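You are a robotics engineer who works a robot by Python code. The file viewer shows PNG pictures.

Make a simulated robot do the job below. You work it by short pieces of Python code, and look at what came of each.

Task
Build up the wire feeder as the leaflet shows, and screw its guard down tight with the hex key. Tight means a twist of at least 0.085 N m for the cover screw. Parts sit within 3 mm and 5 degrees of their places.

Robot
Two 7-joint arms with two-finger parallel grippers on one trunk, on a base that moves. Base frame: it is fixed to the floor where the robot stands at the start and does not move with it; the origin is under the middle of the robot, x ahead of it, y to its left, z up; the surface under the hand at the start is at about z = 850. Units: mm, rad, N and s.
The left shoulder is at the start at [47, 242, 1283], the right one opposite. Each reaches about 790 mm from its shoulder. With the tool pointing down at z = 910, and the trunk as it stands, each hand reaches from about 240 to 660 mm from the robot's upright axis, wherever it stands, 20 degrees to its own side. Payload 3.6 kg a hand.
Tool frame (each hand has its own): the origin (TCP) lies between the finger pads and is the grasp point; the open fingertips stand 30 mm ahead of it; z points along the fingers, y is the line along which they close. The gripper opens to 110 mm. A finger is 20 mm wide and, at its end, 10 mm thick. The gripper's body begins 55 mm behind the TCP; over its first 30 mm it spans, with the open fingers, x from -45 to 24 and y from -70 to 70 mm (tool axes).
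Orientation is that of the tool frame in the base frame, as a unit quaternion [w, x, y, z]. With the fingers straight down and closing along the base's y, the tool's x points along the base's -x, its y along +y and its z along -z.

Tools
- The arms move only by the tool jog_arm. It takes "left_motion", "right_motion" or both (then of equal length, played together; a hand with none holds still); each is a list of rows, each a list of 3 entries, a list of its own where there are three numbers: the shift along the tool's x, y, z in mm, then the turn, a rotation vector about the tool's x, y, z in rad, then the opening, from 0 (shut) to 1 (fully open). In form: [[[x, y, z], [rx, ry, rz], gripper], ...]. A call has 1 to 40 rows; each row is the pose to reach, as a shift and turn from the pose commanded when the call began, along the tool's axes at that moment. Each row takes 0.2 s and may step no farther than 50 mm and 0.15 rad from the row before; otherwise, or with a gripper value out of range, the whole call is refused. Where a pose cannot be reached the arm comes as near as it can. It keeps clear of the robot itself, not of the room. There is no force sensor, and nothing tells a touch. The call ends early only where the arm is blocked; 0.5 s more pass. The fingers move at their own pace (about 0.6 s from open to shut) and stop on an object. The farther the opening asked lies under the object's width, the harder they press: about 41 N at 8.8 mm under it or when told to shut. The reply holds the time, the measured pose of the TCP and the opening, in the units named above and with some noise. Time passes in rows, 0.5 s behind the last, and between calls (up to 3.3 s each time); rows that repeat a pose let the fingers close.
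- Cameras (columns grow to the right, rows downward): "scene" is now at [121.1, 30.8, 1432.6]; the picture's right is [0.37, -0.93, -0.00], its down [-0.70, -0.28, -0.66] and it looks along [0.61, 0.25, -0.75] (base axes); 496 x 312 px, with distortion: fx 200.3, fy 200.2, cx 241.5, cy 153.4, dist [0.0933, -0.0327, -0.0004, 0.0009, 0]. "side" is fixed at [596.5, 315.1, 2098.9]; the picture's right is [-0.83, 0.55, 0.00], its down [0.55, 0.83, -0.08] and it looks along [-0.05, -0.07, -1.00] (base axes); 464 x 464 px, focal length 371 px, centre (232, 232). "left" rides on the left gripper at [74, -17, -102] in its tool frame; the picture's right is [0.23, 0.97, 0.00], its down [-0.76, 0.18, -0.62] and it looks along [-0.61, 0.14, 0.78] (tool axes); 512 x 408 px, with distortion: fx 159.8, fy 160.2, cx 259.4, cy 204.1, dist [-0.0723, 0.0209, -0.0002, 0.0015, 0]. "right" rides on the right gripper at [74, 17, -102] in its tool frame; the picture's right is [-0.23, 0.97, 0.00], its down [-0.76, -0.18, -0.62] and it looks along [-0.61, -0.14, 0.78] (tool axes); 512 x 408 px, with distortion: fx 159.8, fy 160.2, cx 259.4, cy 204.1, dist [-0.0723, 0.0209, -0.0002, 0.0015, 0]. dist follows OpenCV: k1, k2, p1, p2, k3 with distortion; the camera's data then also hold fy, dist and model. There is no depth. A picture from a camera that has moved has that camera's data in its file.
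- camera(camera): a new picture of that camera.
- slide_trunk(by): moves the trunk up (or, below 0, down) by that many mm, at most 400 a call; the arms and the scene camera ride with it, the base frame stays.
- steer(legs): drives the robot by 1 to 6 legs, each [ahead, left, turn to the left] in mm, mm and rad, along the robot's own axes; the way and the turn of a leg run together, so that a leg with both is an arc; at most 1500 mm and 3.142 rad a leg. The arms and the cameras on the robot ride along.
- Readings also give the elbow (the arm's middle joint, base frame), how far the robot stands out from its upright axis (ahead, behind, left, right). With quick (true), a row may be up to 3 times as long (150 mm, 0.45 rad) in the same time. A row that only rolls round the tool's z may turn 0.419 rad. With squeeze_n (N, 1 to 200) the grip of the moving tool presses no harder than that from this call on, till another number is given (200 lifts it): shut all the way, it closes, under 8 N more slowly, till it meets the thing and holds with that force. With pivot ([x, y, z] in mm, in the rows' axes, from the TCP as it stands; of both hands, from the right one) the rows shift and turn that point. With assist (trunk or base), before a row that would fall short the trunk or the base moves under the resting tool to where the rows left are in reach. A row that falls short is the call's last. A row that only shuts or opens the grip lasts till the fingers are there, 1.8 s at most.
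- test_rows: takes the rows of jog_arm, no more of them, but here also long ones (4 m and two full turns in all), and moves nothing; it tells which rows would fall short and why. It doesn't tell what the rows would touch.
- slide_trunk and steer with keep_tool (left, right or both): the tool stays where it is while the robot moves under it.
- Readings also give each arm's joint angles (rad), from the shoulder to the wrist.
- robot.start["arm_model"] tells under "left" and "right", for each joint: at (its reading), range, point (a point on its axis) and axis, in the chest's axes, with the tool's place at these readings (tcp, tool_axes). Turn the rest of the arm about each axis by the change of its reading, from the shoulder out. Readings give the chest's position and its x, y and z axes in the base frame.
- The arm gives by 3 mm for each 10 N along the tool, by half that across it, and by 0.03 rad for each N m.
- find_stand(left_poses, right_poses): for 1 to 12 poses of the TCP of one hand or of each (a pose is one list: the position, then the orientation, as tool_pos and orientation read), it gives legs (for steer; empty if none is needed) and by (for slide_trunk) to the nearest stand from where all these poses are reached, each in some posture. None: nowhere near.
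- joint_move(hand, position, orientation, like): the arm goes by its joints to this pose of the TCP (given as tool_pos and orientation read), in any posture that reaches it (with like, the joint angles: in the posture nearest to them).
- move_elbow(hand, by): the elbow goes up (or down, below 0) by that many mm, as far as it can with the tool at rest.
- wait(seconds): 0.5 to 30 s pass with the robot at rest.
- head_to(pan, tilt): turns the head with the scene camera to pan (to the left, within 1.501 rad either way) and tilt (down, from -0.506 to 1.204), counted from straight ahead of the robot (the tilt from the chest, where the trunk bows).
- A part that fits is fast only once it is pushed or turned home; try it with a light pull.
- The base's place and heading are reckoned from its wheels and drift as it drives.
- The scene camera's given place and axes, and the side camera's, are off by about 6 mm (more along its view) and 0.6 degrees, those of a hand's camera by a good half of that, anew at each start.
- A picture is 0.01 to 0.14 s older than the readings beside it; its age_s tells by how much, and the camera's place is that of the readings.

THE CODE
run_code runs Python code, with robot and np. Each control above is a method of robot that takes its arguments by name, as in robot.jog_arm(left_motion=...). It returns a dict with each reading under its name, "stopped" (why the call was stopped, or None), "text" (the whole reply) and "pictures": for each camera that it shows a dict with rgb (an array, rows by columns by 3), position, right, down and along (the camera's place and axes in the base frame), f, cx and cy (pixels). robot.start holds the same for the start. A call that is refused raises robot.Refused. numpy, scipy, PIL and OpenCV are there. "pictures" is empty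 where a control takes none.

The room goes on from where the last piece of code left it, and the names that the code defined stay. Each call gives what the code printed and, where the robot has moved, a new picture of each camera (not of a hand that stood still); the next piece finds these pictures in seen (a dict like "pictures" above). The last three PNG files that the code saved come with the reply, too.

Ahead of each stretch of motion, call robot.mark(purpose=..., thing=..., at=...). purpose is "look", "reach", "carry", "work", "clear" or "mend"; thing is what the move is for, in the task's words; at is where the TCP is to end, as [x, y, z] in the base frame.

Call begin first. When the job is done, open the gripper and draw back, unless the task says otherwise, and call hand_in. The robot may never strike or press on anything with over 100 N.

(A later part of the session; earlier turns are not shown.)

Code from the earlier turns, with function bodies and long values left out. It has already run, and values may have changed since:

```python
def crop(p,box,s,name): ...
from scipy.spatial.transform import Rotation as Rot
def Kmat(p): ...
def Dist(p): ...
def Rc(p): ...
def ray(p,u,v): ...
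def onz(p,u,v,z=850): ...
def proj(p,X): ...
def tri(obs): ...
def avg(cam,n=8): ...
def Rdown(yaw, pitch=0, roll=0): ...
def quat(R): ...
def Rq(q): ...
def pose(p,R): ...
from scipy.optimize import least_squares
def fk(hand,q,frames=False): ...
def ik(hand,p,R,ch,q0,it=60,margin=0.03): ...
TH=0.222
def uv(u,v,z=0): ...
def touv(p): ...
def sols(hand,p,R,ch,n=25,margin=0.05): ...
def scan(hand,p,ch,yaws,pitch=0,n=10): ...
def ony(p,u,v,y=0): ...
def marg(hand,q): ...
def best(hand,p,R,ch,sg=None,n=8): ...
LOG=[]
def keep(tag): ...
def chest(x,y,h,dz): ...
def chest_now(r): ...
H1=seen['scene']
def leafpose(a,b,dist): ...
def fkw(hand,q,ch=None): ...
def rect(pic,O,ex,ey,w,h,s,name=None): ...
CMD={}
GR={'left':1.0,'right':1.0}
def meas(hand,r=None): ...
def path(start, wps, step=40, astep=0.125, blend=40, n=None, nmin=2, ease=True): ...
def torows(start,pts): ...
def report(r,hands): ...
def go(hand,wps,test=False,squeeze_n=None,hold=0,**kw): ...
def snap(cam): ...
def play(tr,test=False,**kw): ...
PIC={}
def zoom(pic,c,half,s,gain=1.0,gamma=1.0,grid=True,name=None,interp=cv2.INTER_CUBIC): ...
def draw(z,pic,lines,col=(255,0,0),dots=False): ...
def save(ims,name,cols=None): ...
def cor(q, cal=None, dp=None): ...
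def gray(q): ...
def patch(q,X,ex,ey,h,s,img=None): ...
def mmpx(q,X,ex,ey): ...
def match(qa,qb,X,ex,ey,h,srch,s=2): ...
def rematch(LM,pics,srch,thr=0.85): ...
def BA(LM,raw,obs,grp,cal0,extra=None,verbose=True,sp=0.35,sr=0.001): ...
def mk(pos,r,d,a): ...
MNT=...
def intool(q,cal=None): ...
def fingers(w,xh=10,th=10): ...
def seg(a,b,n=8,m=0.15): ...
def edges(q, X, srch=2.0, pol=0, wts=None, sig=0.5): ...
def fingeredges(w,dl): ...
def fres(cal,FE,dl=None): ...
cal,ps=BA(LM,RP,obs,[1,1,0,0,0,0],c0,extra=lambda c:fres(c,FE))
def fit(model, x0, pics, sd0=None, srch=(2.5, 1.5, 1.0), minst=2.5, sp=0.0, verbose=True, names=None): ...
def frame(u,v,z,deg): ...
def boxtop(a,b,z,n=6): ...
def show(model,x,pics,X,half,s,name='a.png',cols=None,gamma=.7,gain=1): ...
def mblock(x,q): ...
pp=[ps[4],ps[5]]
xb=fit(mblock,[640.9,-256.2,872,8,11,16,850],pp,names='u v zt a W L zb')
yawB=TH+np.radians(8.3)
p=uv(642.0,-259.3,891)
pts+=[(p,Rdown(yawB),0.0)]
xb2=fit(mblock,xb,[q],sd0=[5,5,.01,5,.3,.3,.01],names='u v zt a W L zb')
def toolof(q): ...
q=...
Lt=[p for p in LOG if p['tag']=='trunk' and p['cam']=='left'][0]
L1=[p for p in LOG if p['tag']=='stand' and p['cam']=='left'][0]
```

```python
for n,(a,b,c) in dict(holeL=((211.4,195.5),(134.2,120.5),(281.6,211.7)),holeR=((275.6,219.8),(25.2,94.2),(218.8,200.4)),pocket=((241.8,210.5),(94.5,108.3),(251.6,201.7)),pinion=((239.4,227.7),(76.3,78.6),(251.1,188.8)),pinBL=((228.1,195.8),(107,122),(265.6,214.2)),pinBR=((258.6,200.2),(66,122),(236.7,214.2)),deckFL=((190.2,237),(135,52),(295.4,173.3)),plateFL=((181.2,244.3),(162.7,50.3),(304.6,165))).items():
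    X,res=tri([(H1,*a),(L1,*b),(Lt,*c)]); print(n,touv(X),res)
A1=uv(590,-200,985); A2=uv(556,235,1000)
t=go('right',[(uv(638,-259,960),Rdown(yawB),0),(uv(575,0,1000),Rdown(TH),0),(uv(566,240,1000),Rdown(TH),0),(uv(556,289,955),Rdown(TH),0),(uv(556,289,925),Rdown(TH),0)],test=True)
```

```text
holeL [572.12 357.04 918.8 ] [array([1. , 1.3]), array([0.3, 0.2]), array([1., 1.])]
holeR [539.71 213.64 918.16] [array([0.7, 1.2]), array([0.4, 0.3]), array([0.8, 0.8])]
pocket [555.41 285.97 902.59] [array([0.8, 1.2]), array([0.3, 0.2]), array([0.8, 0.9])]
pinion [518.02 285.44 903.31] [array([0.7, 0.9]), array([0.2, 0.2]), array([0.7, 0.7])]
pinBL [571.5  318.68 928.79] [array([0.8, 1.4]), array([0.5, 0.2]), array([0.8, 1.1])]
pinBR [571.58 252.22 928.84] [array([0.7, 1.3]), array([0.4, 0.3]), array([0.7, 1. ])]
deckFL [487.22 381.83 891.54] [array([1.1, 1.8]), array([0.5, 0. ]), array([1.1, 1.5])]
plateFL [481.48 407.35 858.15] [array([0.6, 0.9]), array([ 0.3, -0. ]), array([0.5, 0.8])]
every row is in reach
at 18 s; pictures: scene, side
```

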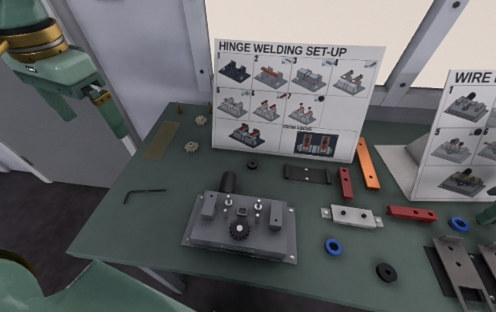

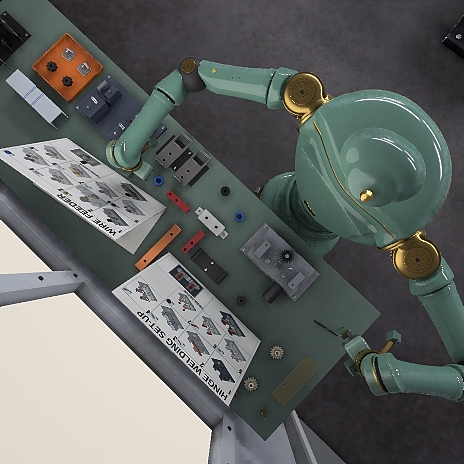

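```python
GRASP=PIC['right']
robot.mark(purpose="carry",thing="centre wire guide (brass block)",at=uv(556,287,931).tolist())
r=go('right',[(uv(638,-259,965),Rdown(yawB),0),(uv(580,-20,1000),Rdown(TH),0),(uv(575,200,990),Rdown(TH),0)],blend=60,step=42)
FA=PIC['right']
q=cor(FA)
save([zoom(q,proj(q,uv(545,288,895))[0],(110,70),6,gamma=.8)],'a.png')
```

```text
stopped: None | clock 21.3
right uvz [574.33 200.46 992.6 ] err(uvz) [-0.67  0.46  2.6 ] rot err [-0.0015, -0.0042, 0.0004] w 14.6 q [1.772, 0.169, -1.588, 1.873, 2.206, -1.881, 2.077]
at 21 s; pictures: scene, right, side, a.png
```

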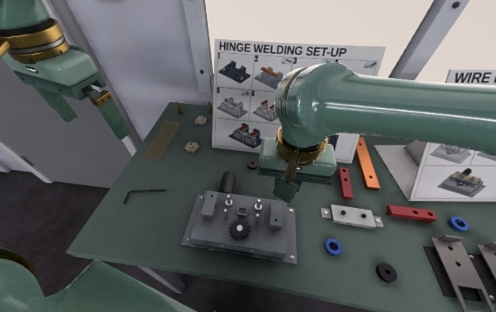

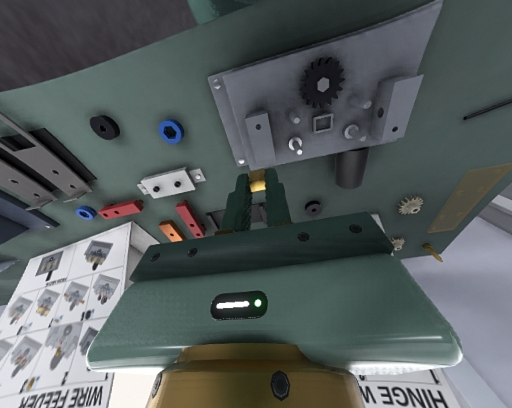

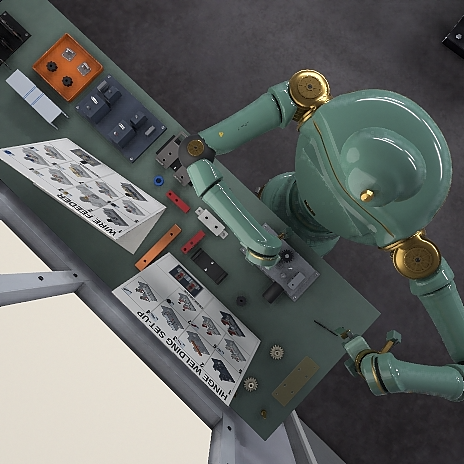

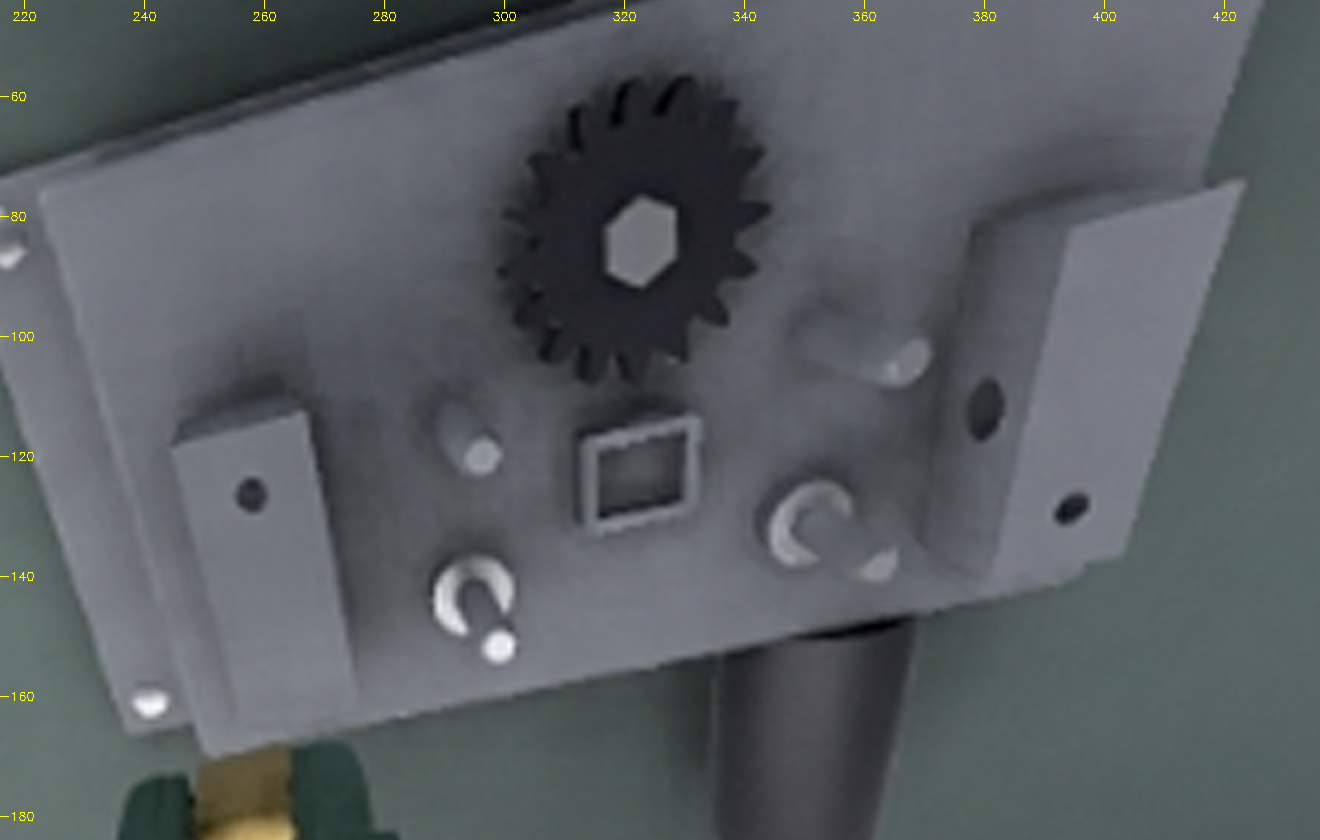

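```python
X=touv(onz(cor(FA),322.7,123,899)); print(X)
r=go('right',[(uv(X[0],X[1],985),Rdown(TH),0),(uv(X[0],X[1],956),Rdown(TH),0)],blend=14,step=32)
FB=PIC['right']
q=cor(FB)
save([zoom(q,proj(q,uv(545,288,895))[0],(110,70),6,gamma=.8)],'a.png')
```

```text
[552.35 282.51 899.  ]
stopped: None | clock 23.0
right uvz [550.31 282.98 956.7 ] err(uvz) [-2.03  0.47  0.7 ] rot err [-0.0018, -0.0022, 0.0004] w 14.6 q [1.726, -0.086, -1.646, 1.745, 2.121, -1.812, 2.173]
at 23 s; pictures: scene, right, side, a.png
```

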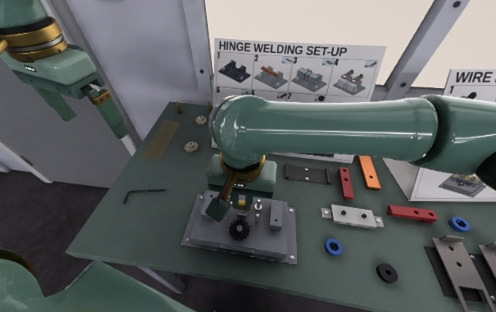

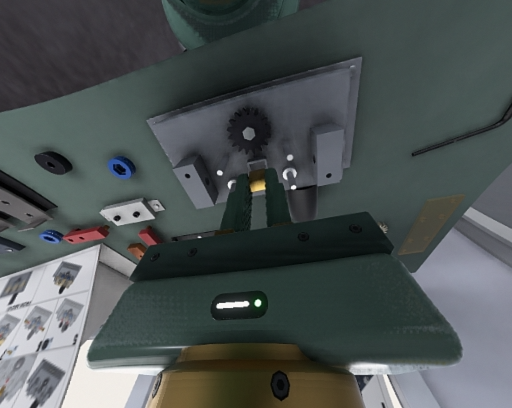

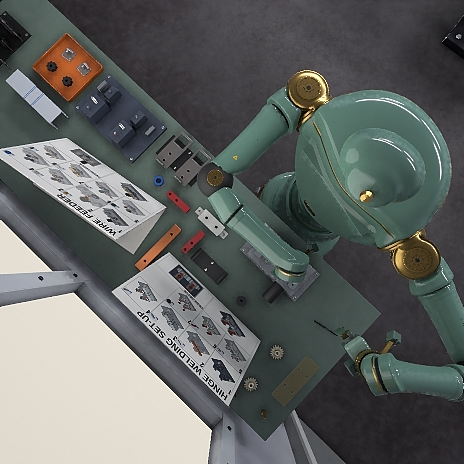

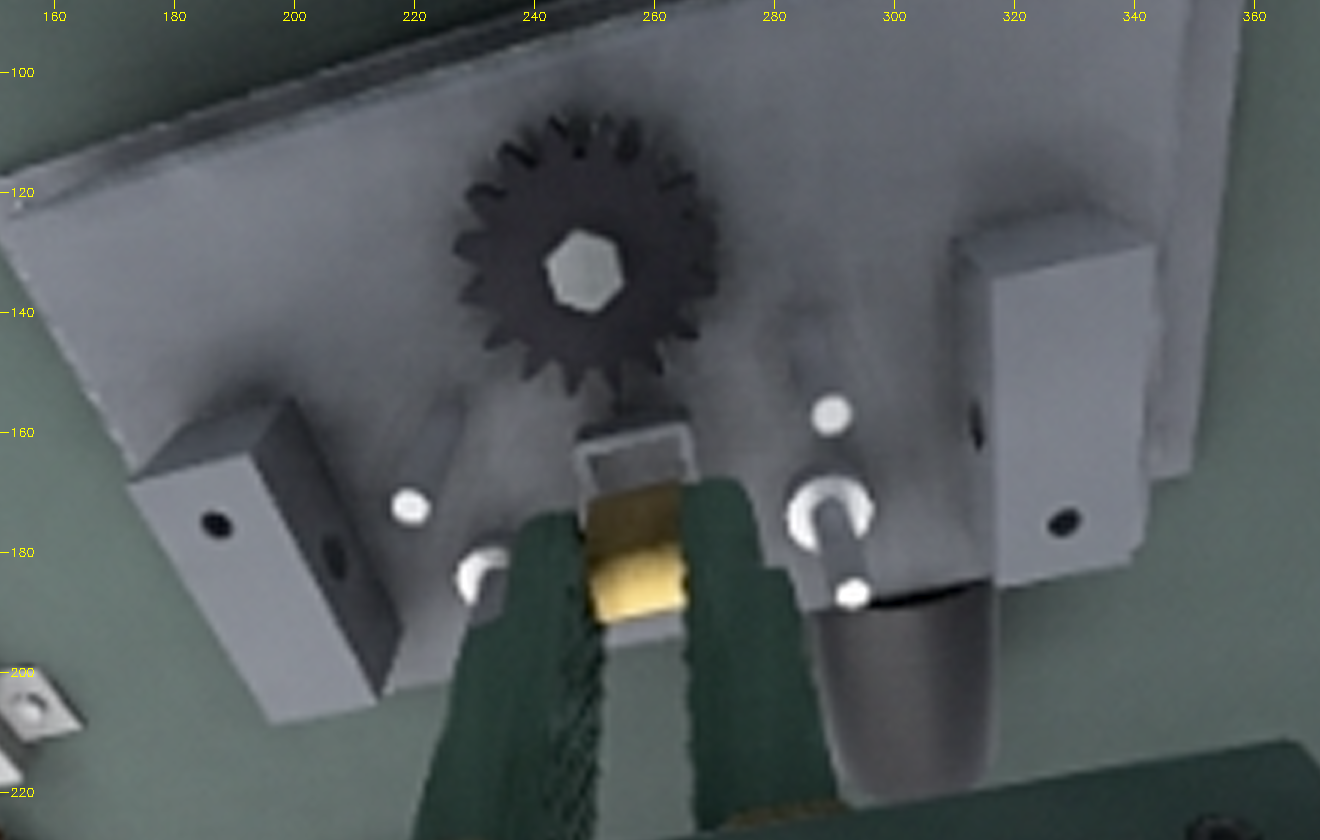

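```python
qa,qb=cor(FA),cor(FB)
def pa(x,y): return (216+x/6,44+y/6)
def pb(x,y): return (151+x/6,88+y/6)
for n,(a,b) in dict(holeR=((251,495),(217,525)),holeL=((1071,508),(1064,522)),pinFR=((482,455),(410,507)),pinFL=((910,357),(831,414)),pinBL=((879,566),(852,593)),colBL=((810,523),(830,514)),hex=((641,241),(585,271)),bRfo=((173,448),(130,484)),bRfi=((303,410),(250,455)),bLfi=((1070,226),(993,278)),bLfo=((1244,181),(1154,244)),bLbo=((1124,553),(1130,562)),rimFR=((583,438),(576,443)),rimFL=((700,413),(687,422)),deckFR=((42,197),(-5,218))).items():
    X,res=tri([(qa,*pa(*a)),(qb,*pb(*b))]); print(n,touv(X),res)
```

```text
holeR [535.91 209.88 917.62] [array([0.2, 0.3]), array([-0.2, -0.3])]
holeL [569.27 354.74 917.14] [array([0.1, 0.1]), array([-0.1, -0.2])]
pinFR [536.12 248.56 927.54] [array([0.2, 0.4]), array([-0.3, -0.4])]
pinFL [536.03 315.97 926.98] [array([0.2, 0.5]), array([-0.3, -0.5])]
pinBL [568.73 315.86 927.18] [array([0.2, 0.3]), array([-0.2, -0.3])]
colBL [568.88 316.14 899.3 ] [array([0.1, 0.2]), array([-0.2, -0.2])]
hex [514.35 282.2  901.19] [array([0.1, 0.2]), array([-0.1, -0.2])]
bRfo [525.34 198.55 917.12] [array([0.1, 0.2]), array([-0.2, -0.2])]
bRfi [525.12 221.6  917.11] [array([0.3, 0.6]), array([-0.4, -0.6])]
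bLfi [524.98 343.35 916.13] [array([0.1, 0.3]), array([-0.2, -0.3])]
bLfo [524.93 366.83 916.59] [array([0.1, 0.1]), array([-0.1, -0.1])]
bLbo [579.68 366.55 917.85] [array([0.2, 0.2]), array([-0.2, -0.2])]
rimFR [544.   272.13 898.69] [array([0.2, 0.3]), array([-0.2, -0.3])]
rimFL [543.69 293.06 900.88] [array([0.2, 0.3]), array([-0.2, -0.3])]
deckFR [484.42 183.93 890.18] [array([-0.4, -0.8]), array([0.6, 0.7])]
at 23 s; pictures: none, as the robot has not moved
```

```python
def circ(c,r,n=16,a0=0,a1=360,ax='z'):
    a=np.radians(np.linspace(a0,a1,n,endpoint=(a1-a0)<360)); c=np.array(c,float)
    if ax=='z': return c+r*np.c_[np.cos(a),np.sin(a),0*a]
    return c+r*np.c_[np.cos(a),0*a,np.sin(a)]
FN='u v a zb xb yi yo hx hy rh px py zp rp zc rc zr ao bo ai bi zw rb'
def mfeed_local(x,camL,skip=()):
    u,v,a,zb,xb,yi,yo,hx,hy,rh,px,py,zp,rp,zc,rc,zr,ao,bo,ai,bi,zw,rb=x
    C={}
    for s,nm in((1,'L'),(-1,'R')):
        C['bf'+nm]=seg([-xb,s*yi,zb],[-xb,s*yo,zb],6); C['bb'+nm]=seg([xb,s*yi,zb],[xb,s*yo,zb],6)
        C['bi'+nm]=seg([-xb,s*yi,zb],[xb,s*yi,zb],10); C['bo'+nm]=seg([-xb,s*yo,zb],[xb,s*yo,zb],10)
        C['hole'+nm]=circ([s*hx,s*hy,zb],rh,12)
        C['pinF'+nm]=circ([-px,s*py,zp],rp,12); C['pinB'+nm]=circ([px,s*py,zp],rp,12)
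        ang=np.degrees(np.arctan2(camL[1]-s*py,camL[0]-px))
        C['col'+nm]=circ([px,s*py,zc],rc,14,ang-125,ang+125)
        if s*camL[1]<yi-25: C['bore'+nm]=circ([0,s*yi,zw],rb,12,ax='y')
    for k,e in zip('LFRB',boxtop(ao,bo,zr)): C['ro'+k]=e
    for k,e in zip('LFRB',boxtop(ai,bi,zr)): C['ri'+k]=e
    return {k:c for k,c in C.items() if not any(k.startswith(s) for s in skip)}
def mfeed(x,q):
    F=frame(x[0],x[1],0,x[2]); Rz=Rot.from_euler('z',TH+np.radians(x[2])).as_matrix(); camL=Rz.T@(q['position']-uv(x[0],x[1]))
    return [(F(c),0) for c in mfeed_local(x,camL,q.get('skip',())).values()]
qa['skip']=('bbR','roF_'); qb['skip']=('pinBR','colR','roB','riB','roL','roR','riL','riR')
x0=[552.4,282.3,0,917,27.4,61,84,16.6,72.4,2.5,16.4,33.7,927.2,3,899.3,8,899.3,8.5,10.5,6.3,8.5,905,4.5]
XF=fit(mfeed,x0,[qa,qb],sp=0.4,srch=(1.5,1.0,0.8),names=FN)
show(mfeed,XF,[qa,qb],uv(552,282,905),(95,45),8,cols=1,gamma=.8)
```

```text
fit u=552.52(0.59), v=282.23(0.36), a=0.11(0.04), zb=917.60(1.23), xb=27.75(0.21), yi=60.42(0.44), yo=84.25(0.61), hx=16.77(0.15), hy=72.30(0.53), rh=2.66(0.06), px=16.35(0.13), py=33.68(0.25), zp=927.51(1.17), rp=2.67(0.04), zc=899.68(1.37), rc=7.96(0.08), zr=896.96(1.39), ao=7.79(0.12), bo=9.93(0.13), ai=7.78(0.12), bi=9.58(0.28), zw=905.82(1.33), rb=5.01(0.12) | n 372 rms 0.14 [-0.18 -0.18 -0.21  0.17  0.19  0.21]
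at 23 s; pictures: a.png
```

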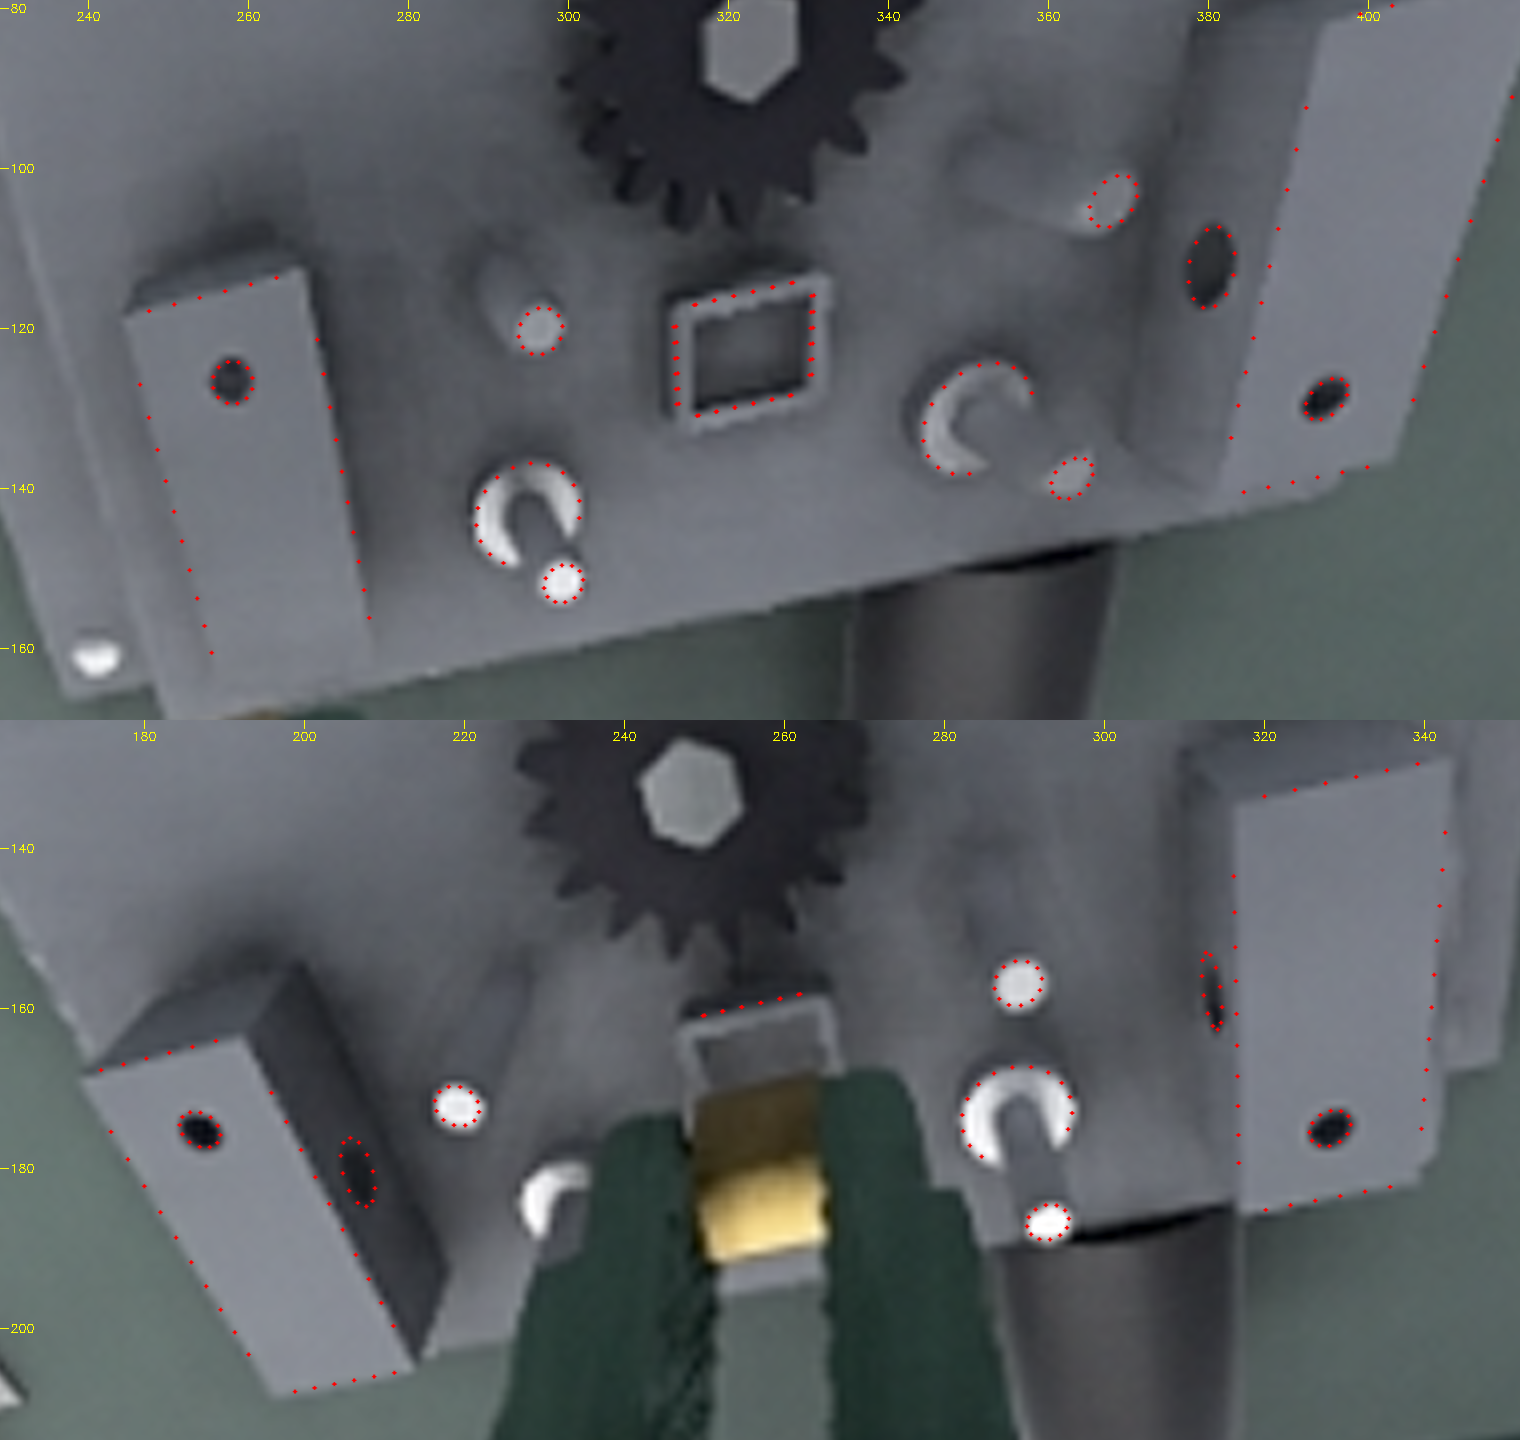

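```python
def fuse(q):
    if q.get('tool') is None: return q
    a=toolof(q); m=q['tool']; p=(a[0]+m[0])/2; R=Rot.from_matrix(np.array([a[1],m[1]])).mean().as_matrix()
    mp,mR=MNT[q['cam']]; o=dict(q); o['position']=p+R@mp; o['right'],o['down'],o['along']=(R@mR).T; o['ftool']=(p,R); return o
def C(q,skip=()): return dict(cor(fuse(q)),skip=skip)
POL={'hole':-1,'pin':1,'col':1,'ro':1,'ri':-1}
def mfeed(x,q):
    F=frame(x[0],x[1],0,x[2]); Rz=Rot.from_euler('z',TH+np.radians(x[2])).as_matrix(); camL=Rz.T@(q['position']-uv(x[0],x[1]))
    return [(F(c),next((v for k2,v in POL.items() if k.startswith(k2)),0)) for k,c in mfeed_local(x,camL,q.get('skip',())).items()]
qa=C(FA,('bbR',)); qb=C(FB,('pinBR','colR','roB','riB','roL','roR','riL','riR'))
x0=XF.copy(); x0[16:21]=[899,8.6,10.8,6.3,8.5]
XF=fit(mfeed,x0,[qa,qb],sp=0.3,srch=(1.2,0.8,0.8),names=FN)
zs=[draw(zoom(q,proj(q,uv(552,282,900))[0],22,16,gamma=.8),q,[c[0] for c in mfeed(XF,q)],dots=True) for q in(qa,qb)]
def mheld(x,q):
    cx,cy,zt,a,W,L,h=x; Rz=Rot.from_euler('z',np.radians(a)).as_matrix(); F=lambda P:P@Rz.T+[cx,cy,0]
    return [(F(seg([W/2,-L/2,zt],[W/2,L/2,zt],8)),0,(1,0,-1)),(F(seg([-W/2,-L/2,zt],[-W/2,L/2,zt],8)),0,(1,0,-1)),(F(seg([W/2+.3,-L/2,zt+h],[W/2+.3,L/2,zt+h],8)),0,(-1,0,2))]
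for q in(GRASP,FA,FB):
    t=intool(q); xh=fit(mheld,[0,0,19.3,0,11.1,16,22],[t],sd0=[3,.01,.01,3,1,.01,3],names='x y zt a W L h')
zs.append(draw(zoom(t,(257,178),22,16),t,[c[0] for c in mheld(xh,t)],dots=True))
save(zs,'a.png',2)
print(touv(qb['ftool'][0]))
```

```text
fit u=553.26(0.67), v=282.38(0.39), a=0.12(0.03), zb=915.48(1.36), xb=28.09(0.23), yi=61.17(0.49), yo=85.30(0.68), hx=16.98(0.16), hy=73.21(0.58), rh=2.69(0.06), px=16.54(0.14), py=34.10(0.27), zp=925.54(1.29), rp=2.71(0.04), zc=897.36(1.51), rc=8.06(0.09), zr=898.37(1.50), ao=9.13(0.12), bo=11.08(0.14), ai=6.63(0.10), bi=8.44(0.13), zw=903.52(1.46), rb=5.09(0.12) | n 381 rms 0.12 [ 0.34  0.3   0.31 -0.34 -0.29 -0.31]
fit x=0.01(0.09), y=-0.00(0.01), zt=19.30(0.01), a=-1.11(1.17), W=10.52(0.18), L=16.00(0.01), h=21.73(0.38) | n 23 rms 0.14 
fit x=-1.16(0.15), y=0.00(0.01), zt=19.30(0.01), a=-2.69(1.32), W=8.89(0.30), L=16.00(0.01), h=25.85(0.62) | n 24 rms 0.39 
fit x=-0.82(0.11), y=0.00(0.01), zt=19.30(0.01), a=-2.14(1.22), W=9.43(0.23), L=16.00(0.01), h=24.02(0.47) | n 24 rms 0.3 
[551.07 282.91 957.53]
at 23 s; pictures: a.png
```

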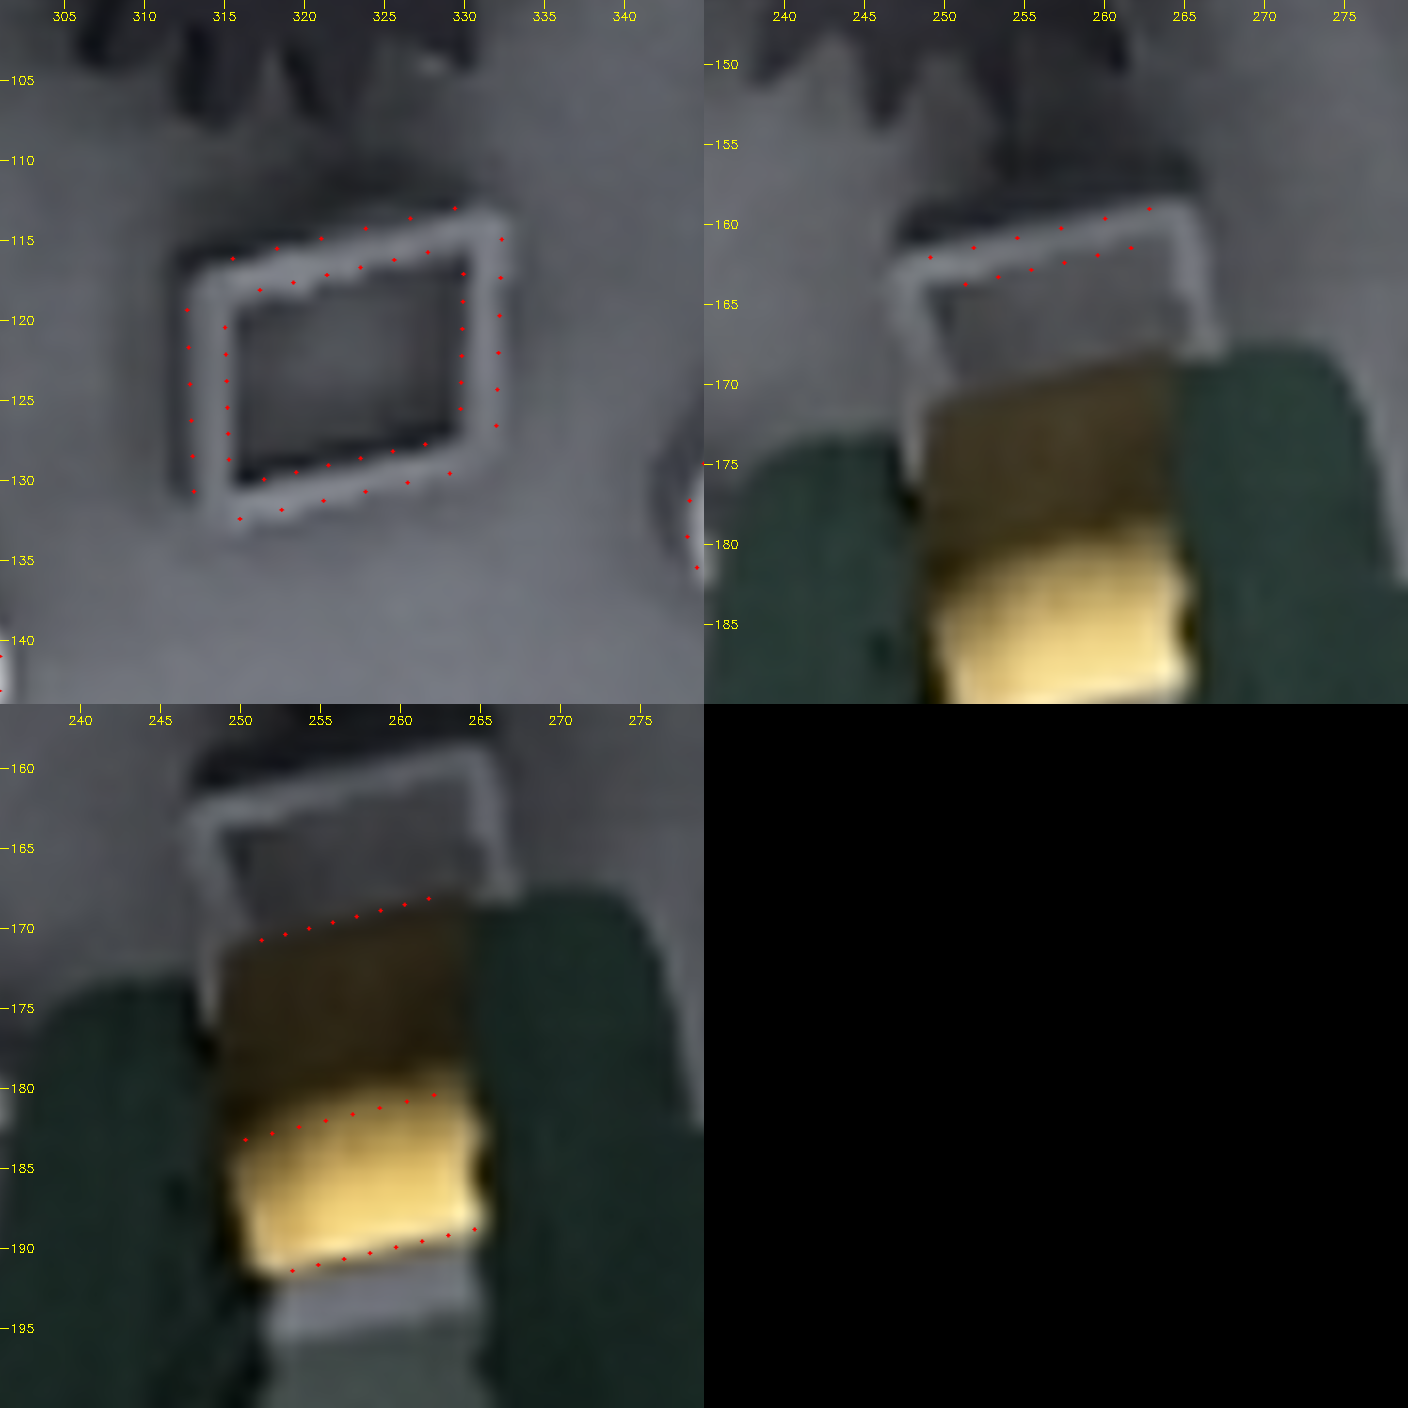

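```python
x0=XF.copy(); x0[[4,5,6,7,8,10,11]]=[28,61,85,17,73,16.5,34]
sd=np.ones(23)*5; sd[[4,5,6,7,8,10,11]]=[.15,.15,.15,.03,.03,.03,.03]
XF=fit(mfeed,x0,[qa,qb],sd0=sd,sp=0.4,srch=(1.0,0.8),names=FN)
ZI=[3,12,14,16,21]
def locate(q,skip=(),x0=None,verbose=True,srch=(2.5,1.2,0.8),showit=None):
    c=C(q,skip)
    def m(y,qq):
        x=XF.copy(); x[:3]=y[:3]; x[ZI]+=y[3]; return mfeed(x,qq)
    y=fit(m,np.r_[XF[:3],0] if x0 is None else x0,[c],srch=srch,verbose=verbose,names='u v a dz')
    p,R=c['ftool']; Rz=Rot.from_euler('z',TH+np.radians(y[2])).as_matrix()
    loc=Rz.T@(p-uv(y[0],y[1],y[3])); Rl=Rz.T@R
    if verbose: print('  tool in feeder frame',loc,'tilt',Rl[:2,2]*1000,'yaw',round(np.degrees(np.arctan2(-Rl[1,0],-Rl[0,0])),2))
    if showit: show(m,y,[c],uv(XF[0],XF[1],905),(100,60),7,name=showit,gamma=.8)
    return loc,Rl,y
RF=Rot.from_euler('z',TH+np.radians(XF[2])).as_matrix()
locate(FA,('bbR',)); loc,Rl,y=locate(FB,qb['skip'])
tgt=np.array([0,0,943.0])
p=CMD['right'][0]+RF@(tgt-loc); print(tgt-loc)
r=go('right',[(p,Rdown(TH+np.radians(XF[2])),0)],step=8)
FC=PIC['right']
loc,Rl,y=locate(FC,('pinBR','colR','ro','ri'),showit='a.png')
q=C(FC); save([zoom(q,(257,175),24,20,gamma=.7)],'b.png')
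```

```text
fit u=553.08(0.47), v=282.33(0.34), a=0.13(0.03), zb=915.93(0.45), xb=28.01(0.06), yi=61.00(0.06), yo=85.05(0.08), hx=16.99(0.03), hy=73.00(0.03), rh=2.69(0.05), px=16.50(0.03), py=34.00(0.03), zp=925.95(0.46), rp=2.70(0.04), zc=897.83(0.50), rc=8.04(0.06), zr=898.85(0.48), ao=9.11(0.09), bo=11.05(0.11), ai=6.61(0.09), bi=8.42(0.11), zw=904.00(0.49), rb=5.08(0.11) | n 381 rms 0.12 [ 0.39  0.19  0.38 -0.4  -0.19 -0.34]
fit u=553.50(0.05), v=282.43(0.05), a=0.11(0.04), dz=0.39(0.11) | n 214 rms 0.12 
  tool in feeder frame [ 20.02 -81.78 991.43] tilt [ 4.03 -1.74] yaw -0.12
fit u=552.65(0.06), v=282.23(0.04), a=0.17(0.04), dz=-0.35(0.09) | n 167 rms 0.12 
  tool in feeder frame [ -1.58   0.69 957.88] tilt [ 2.46 -1.99] yaw -0.11
[  1.58  -0.69 -14.88]
stopped: None | clock 24.3
right uvz [552.79 281.7  942.1 ] err(uvz) [-1.13 -0.13  0.98] rot err [-0.0018, -0.0022, -0.0019] w 14.6 q [1.693, -0.086, -1.667, 1.733, 2.077, -1.794, 2.157]
fit u=552.64(0.06), v=281.72(0.04), a=0.16(0.04), dz=-0.27(0.08) | n 157 rms 0.17 
  tool in feeder frame [  0.49   0.16 942.19] tilt [ 2.22 -2.14] yaw -0.13
at 24 s; pictures: scene, right, side, a.png, b.png
```

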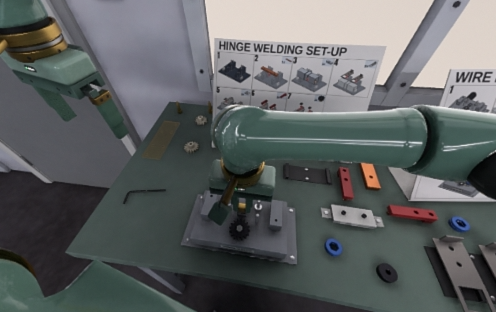

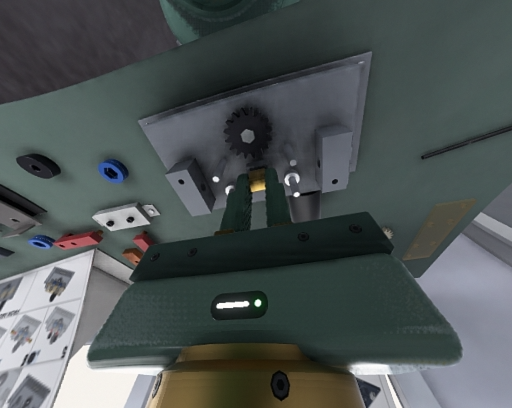

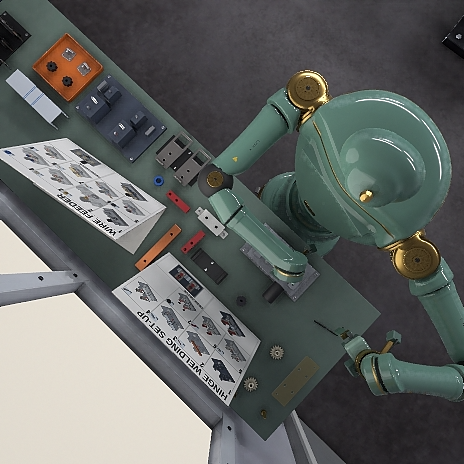

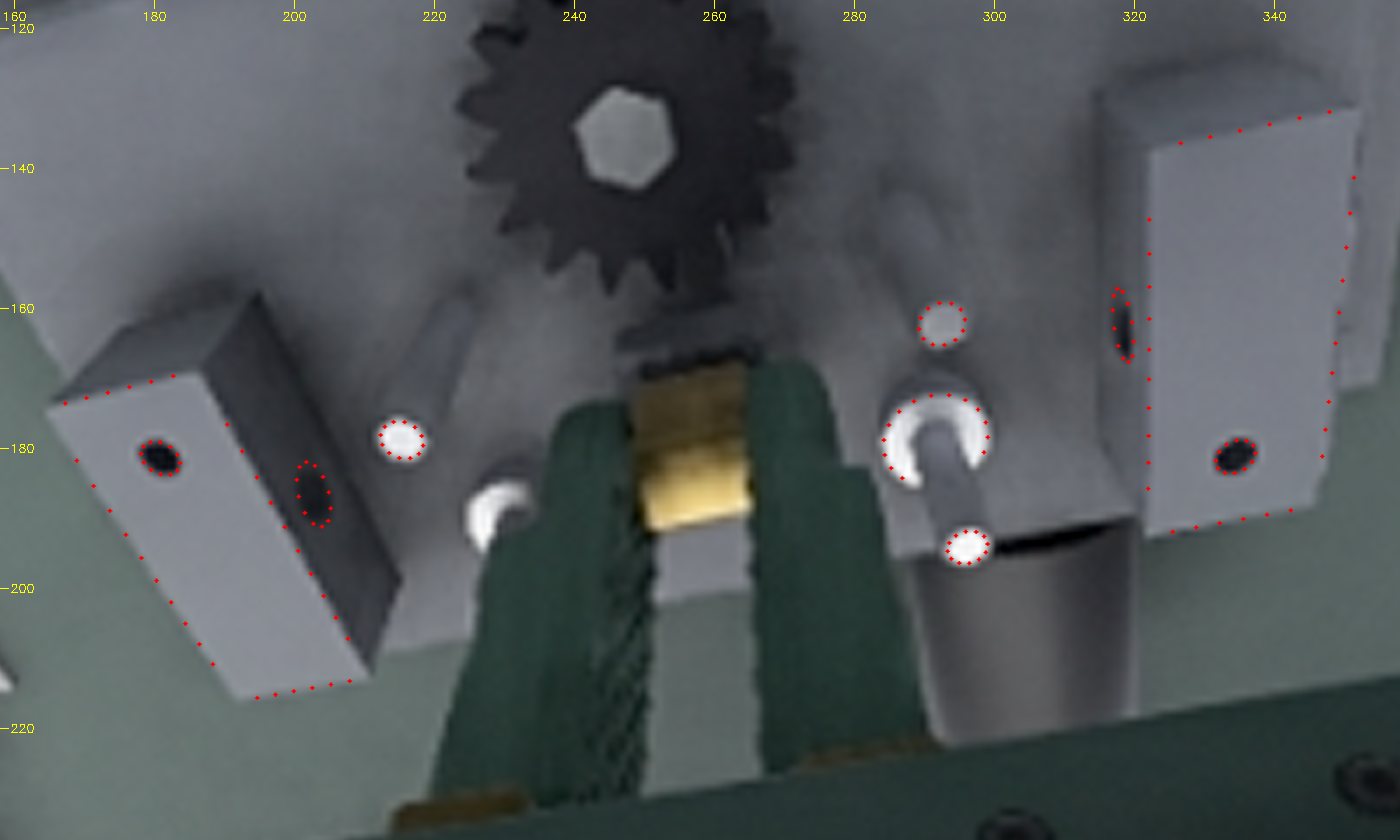

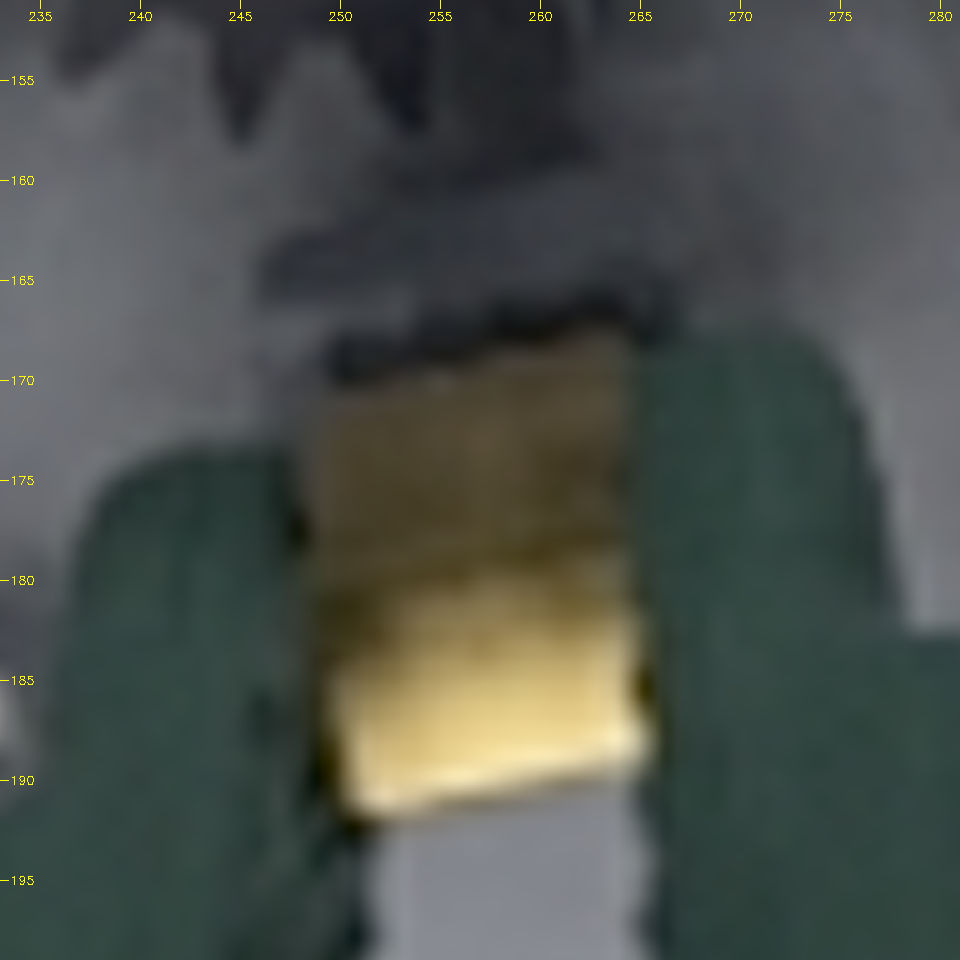

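```python
p0,R_=CMD['right']; dxy=RF@np.array([-0.55,-0.07,0])
pts=[(p0+dxy+[0,0,dz],R_,0) for dz in(-0.5,-2,-4.5,-7.5,-10.5)]
r=play({'right':pts})
loc,Rl,y=locate(PIC['right'],('pinBR','colR','ro','ri'))
q=C(PIC['right']); save([zoom(q,(257,175),24,20,gamma=.7)],'b.png')
```

```text
stopped: None | clock 25.4
right uvz [552.61 280.92 933.6 ] err(uvz) [-0.76 -0.84  2.98] rot err [0.0, 0.0, -0.0019] w 14.6 q [1.676, -0.086, -1.677, 1.73, 2.054, -1.784, 2.149]
fit u=553.00(0.06), v=282.11(0.03), a=0.14(0.04), dz=0.13(0.07) | n 158 rms 0.12 
  tool in feeder frame [  0.35  -0.44 934.08] tilt [ 0.75 -0.04] yaw -0.11
at 25 s; pictures: scene, right, side, b.png
```

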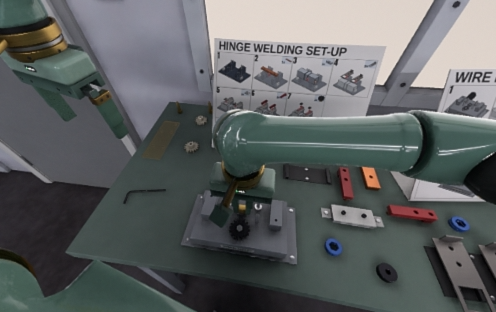

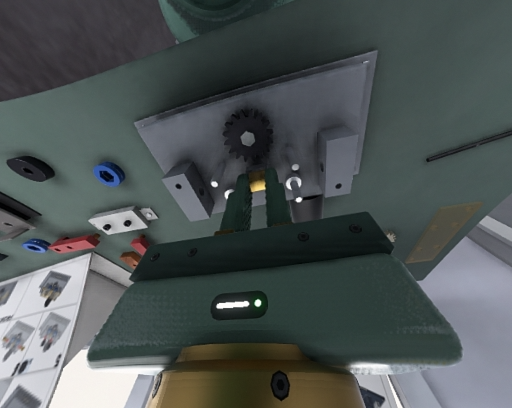

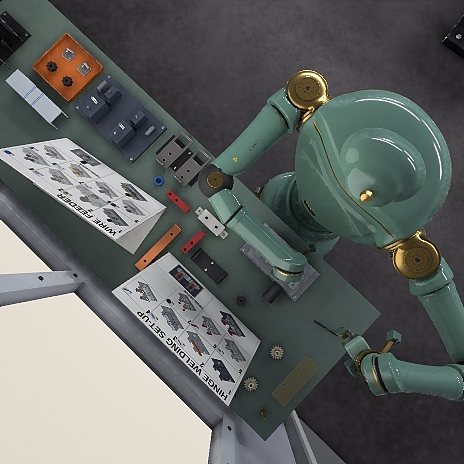

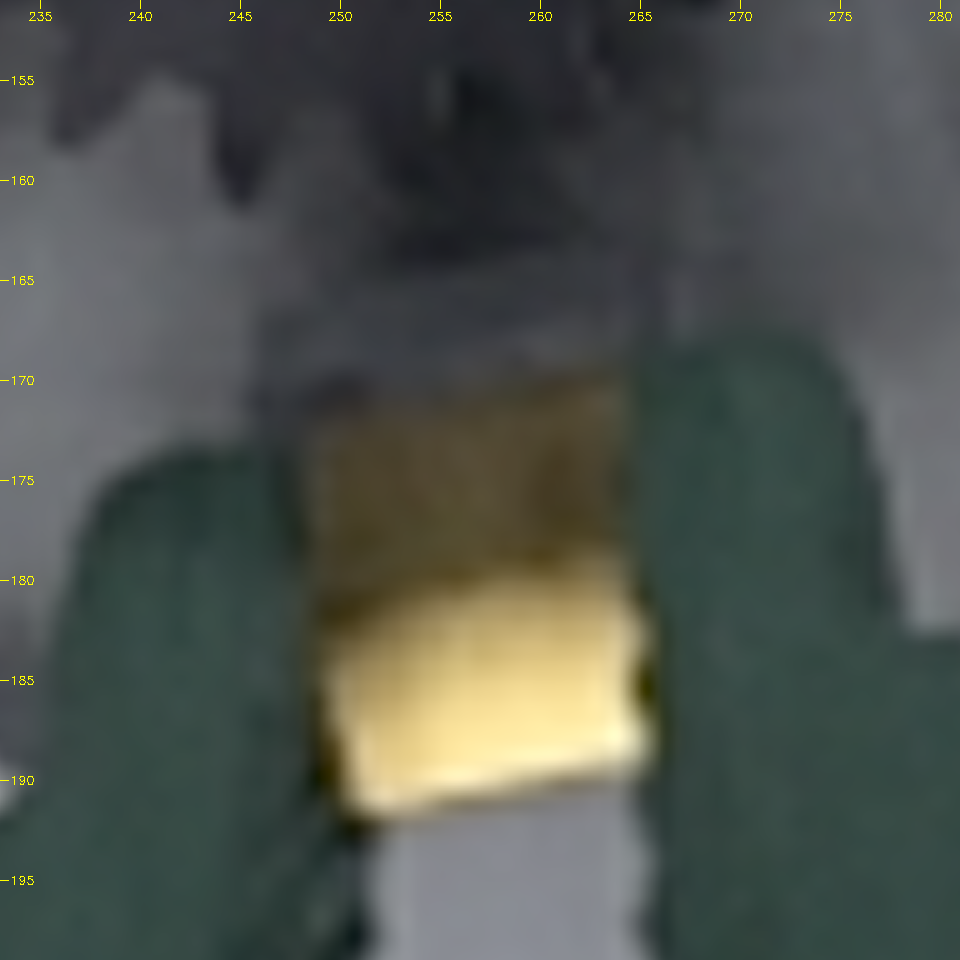

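```python
def ypose(deg,pitch=0): return Rdown(TH+np.radians(deg),np.radians(pitch))
def pad(pts,n,front=None):
    return ([front]*(n-len(pts))+pts) if front is not None else pts+[pts[-1]]*(n-len(pts))
p0,R_=CMD['right']
robot.mark(purpose="clear",thing="centre wire guide (brass block)",at=uv(553,282,985).tolist())
a=[(p0+[0,0,2.5],R_,0.24)]
pr=a+path(a[-1],[(p0+[0,0,60],R_,0.24),(uv(570,170,1000),ypose(0),0.3)],blend=25,step=36)
r=play({'right':pr}); FD=PIC['right']
CMD['left']=meas('left')
robot.mark(purpose="reach",thing="first gear",at=uv(760,482,890).tolist())
wl=[(uv(750,495,965),ypose(-45),0.33)]
wr=[(uv(620,-150,985),ypose(0),0.42),(uv(623,-197,950),ypose(0),0.42)]
pr=path((*CMD['right'],GR['right']),wr); pl=path((*CMD['left'],GR['left']),wl,n=len(pr))
t=play({'right':pr,'left':pl},test=True)
if 'every row' in t['text']: r=play({'right':pr,'left':pl})
q=C(FD); save([zoom(q,proj(q,uv(553,282,905))[0],(60,45),10,gamma=.8)],'a.png')
```

```text
stopped: None | clock 27.6
right uvz [ 568.8   170.03 1002.2 ] err(uvz) [-1.2   0.03  2.2 ] rot err [0.004, 0.0004, 0.0004] w 32.4 q [1.812, 0.271, -1.583, 1.95, 2.246, -1.878, 2.049]
every row is in reach
stopped: None | clock 31.5
right uvz [ 621.62 -198.64  950.6 ] err(uvz) [-1.38 -1.64  0.6 ] rot err [0.0022, -0.0018, 0.0024] w 46.8 q [1.517, 1.019, -1.37, 1.623, 2.093, -1.941, 0.995]
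left uvz [749.62 497.87 964.3 ] err(uvz) [-0.38  2.87 -0.7 ] rot err [-0.0019, 0.0006, 0.0021] w 36.1 q [1.038, 0.948, -0.677, 1.784, 2.218, -2.491, 1.021]
at 31 s; pictures: scene, right, left, side, a.png
```

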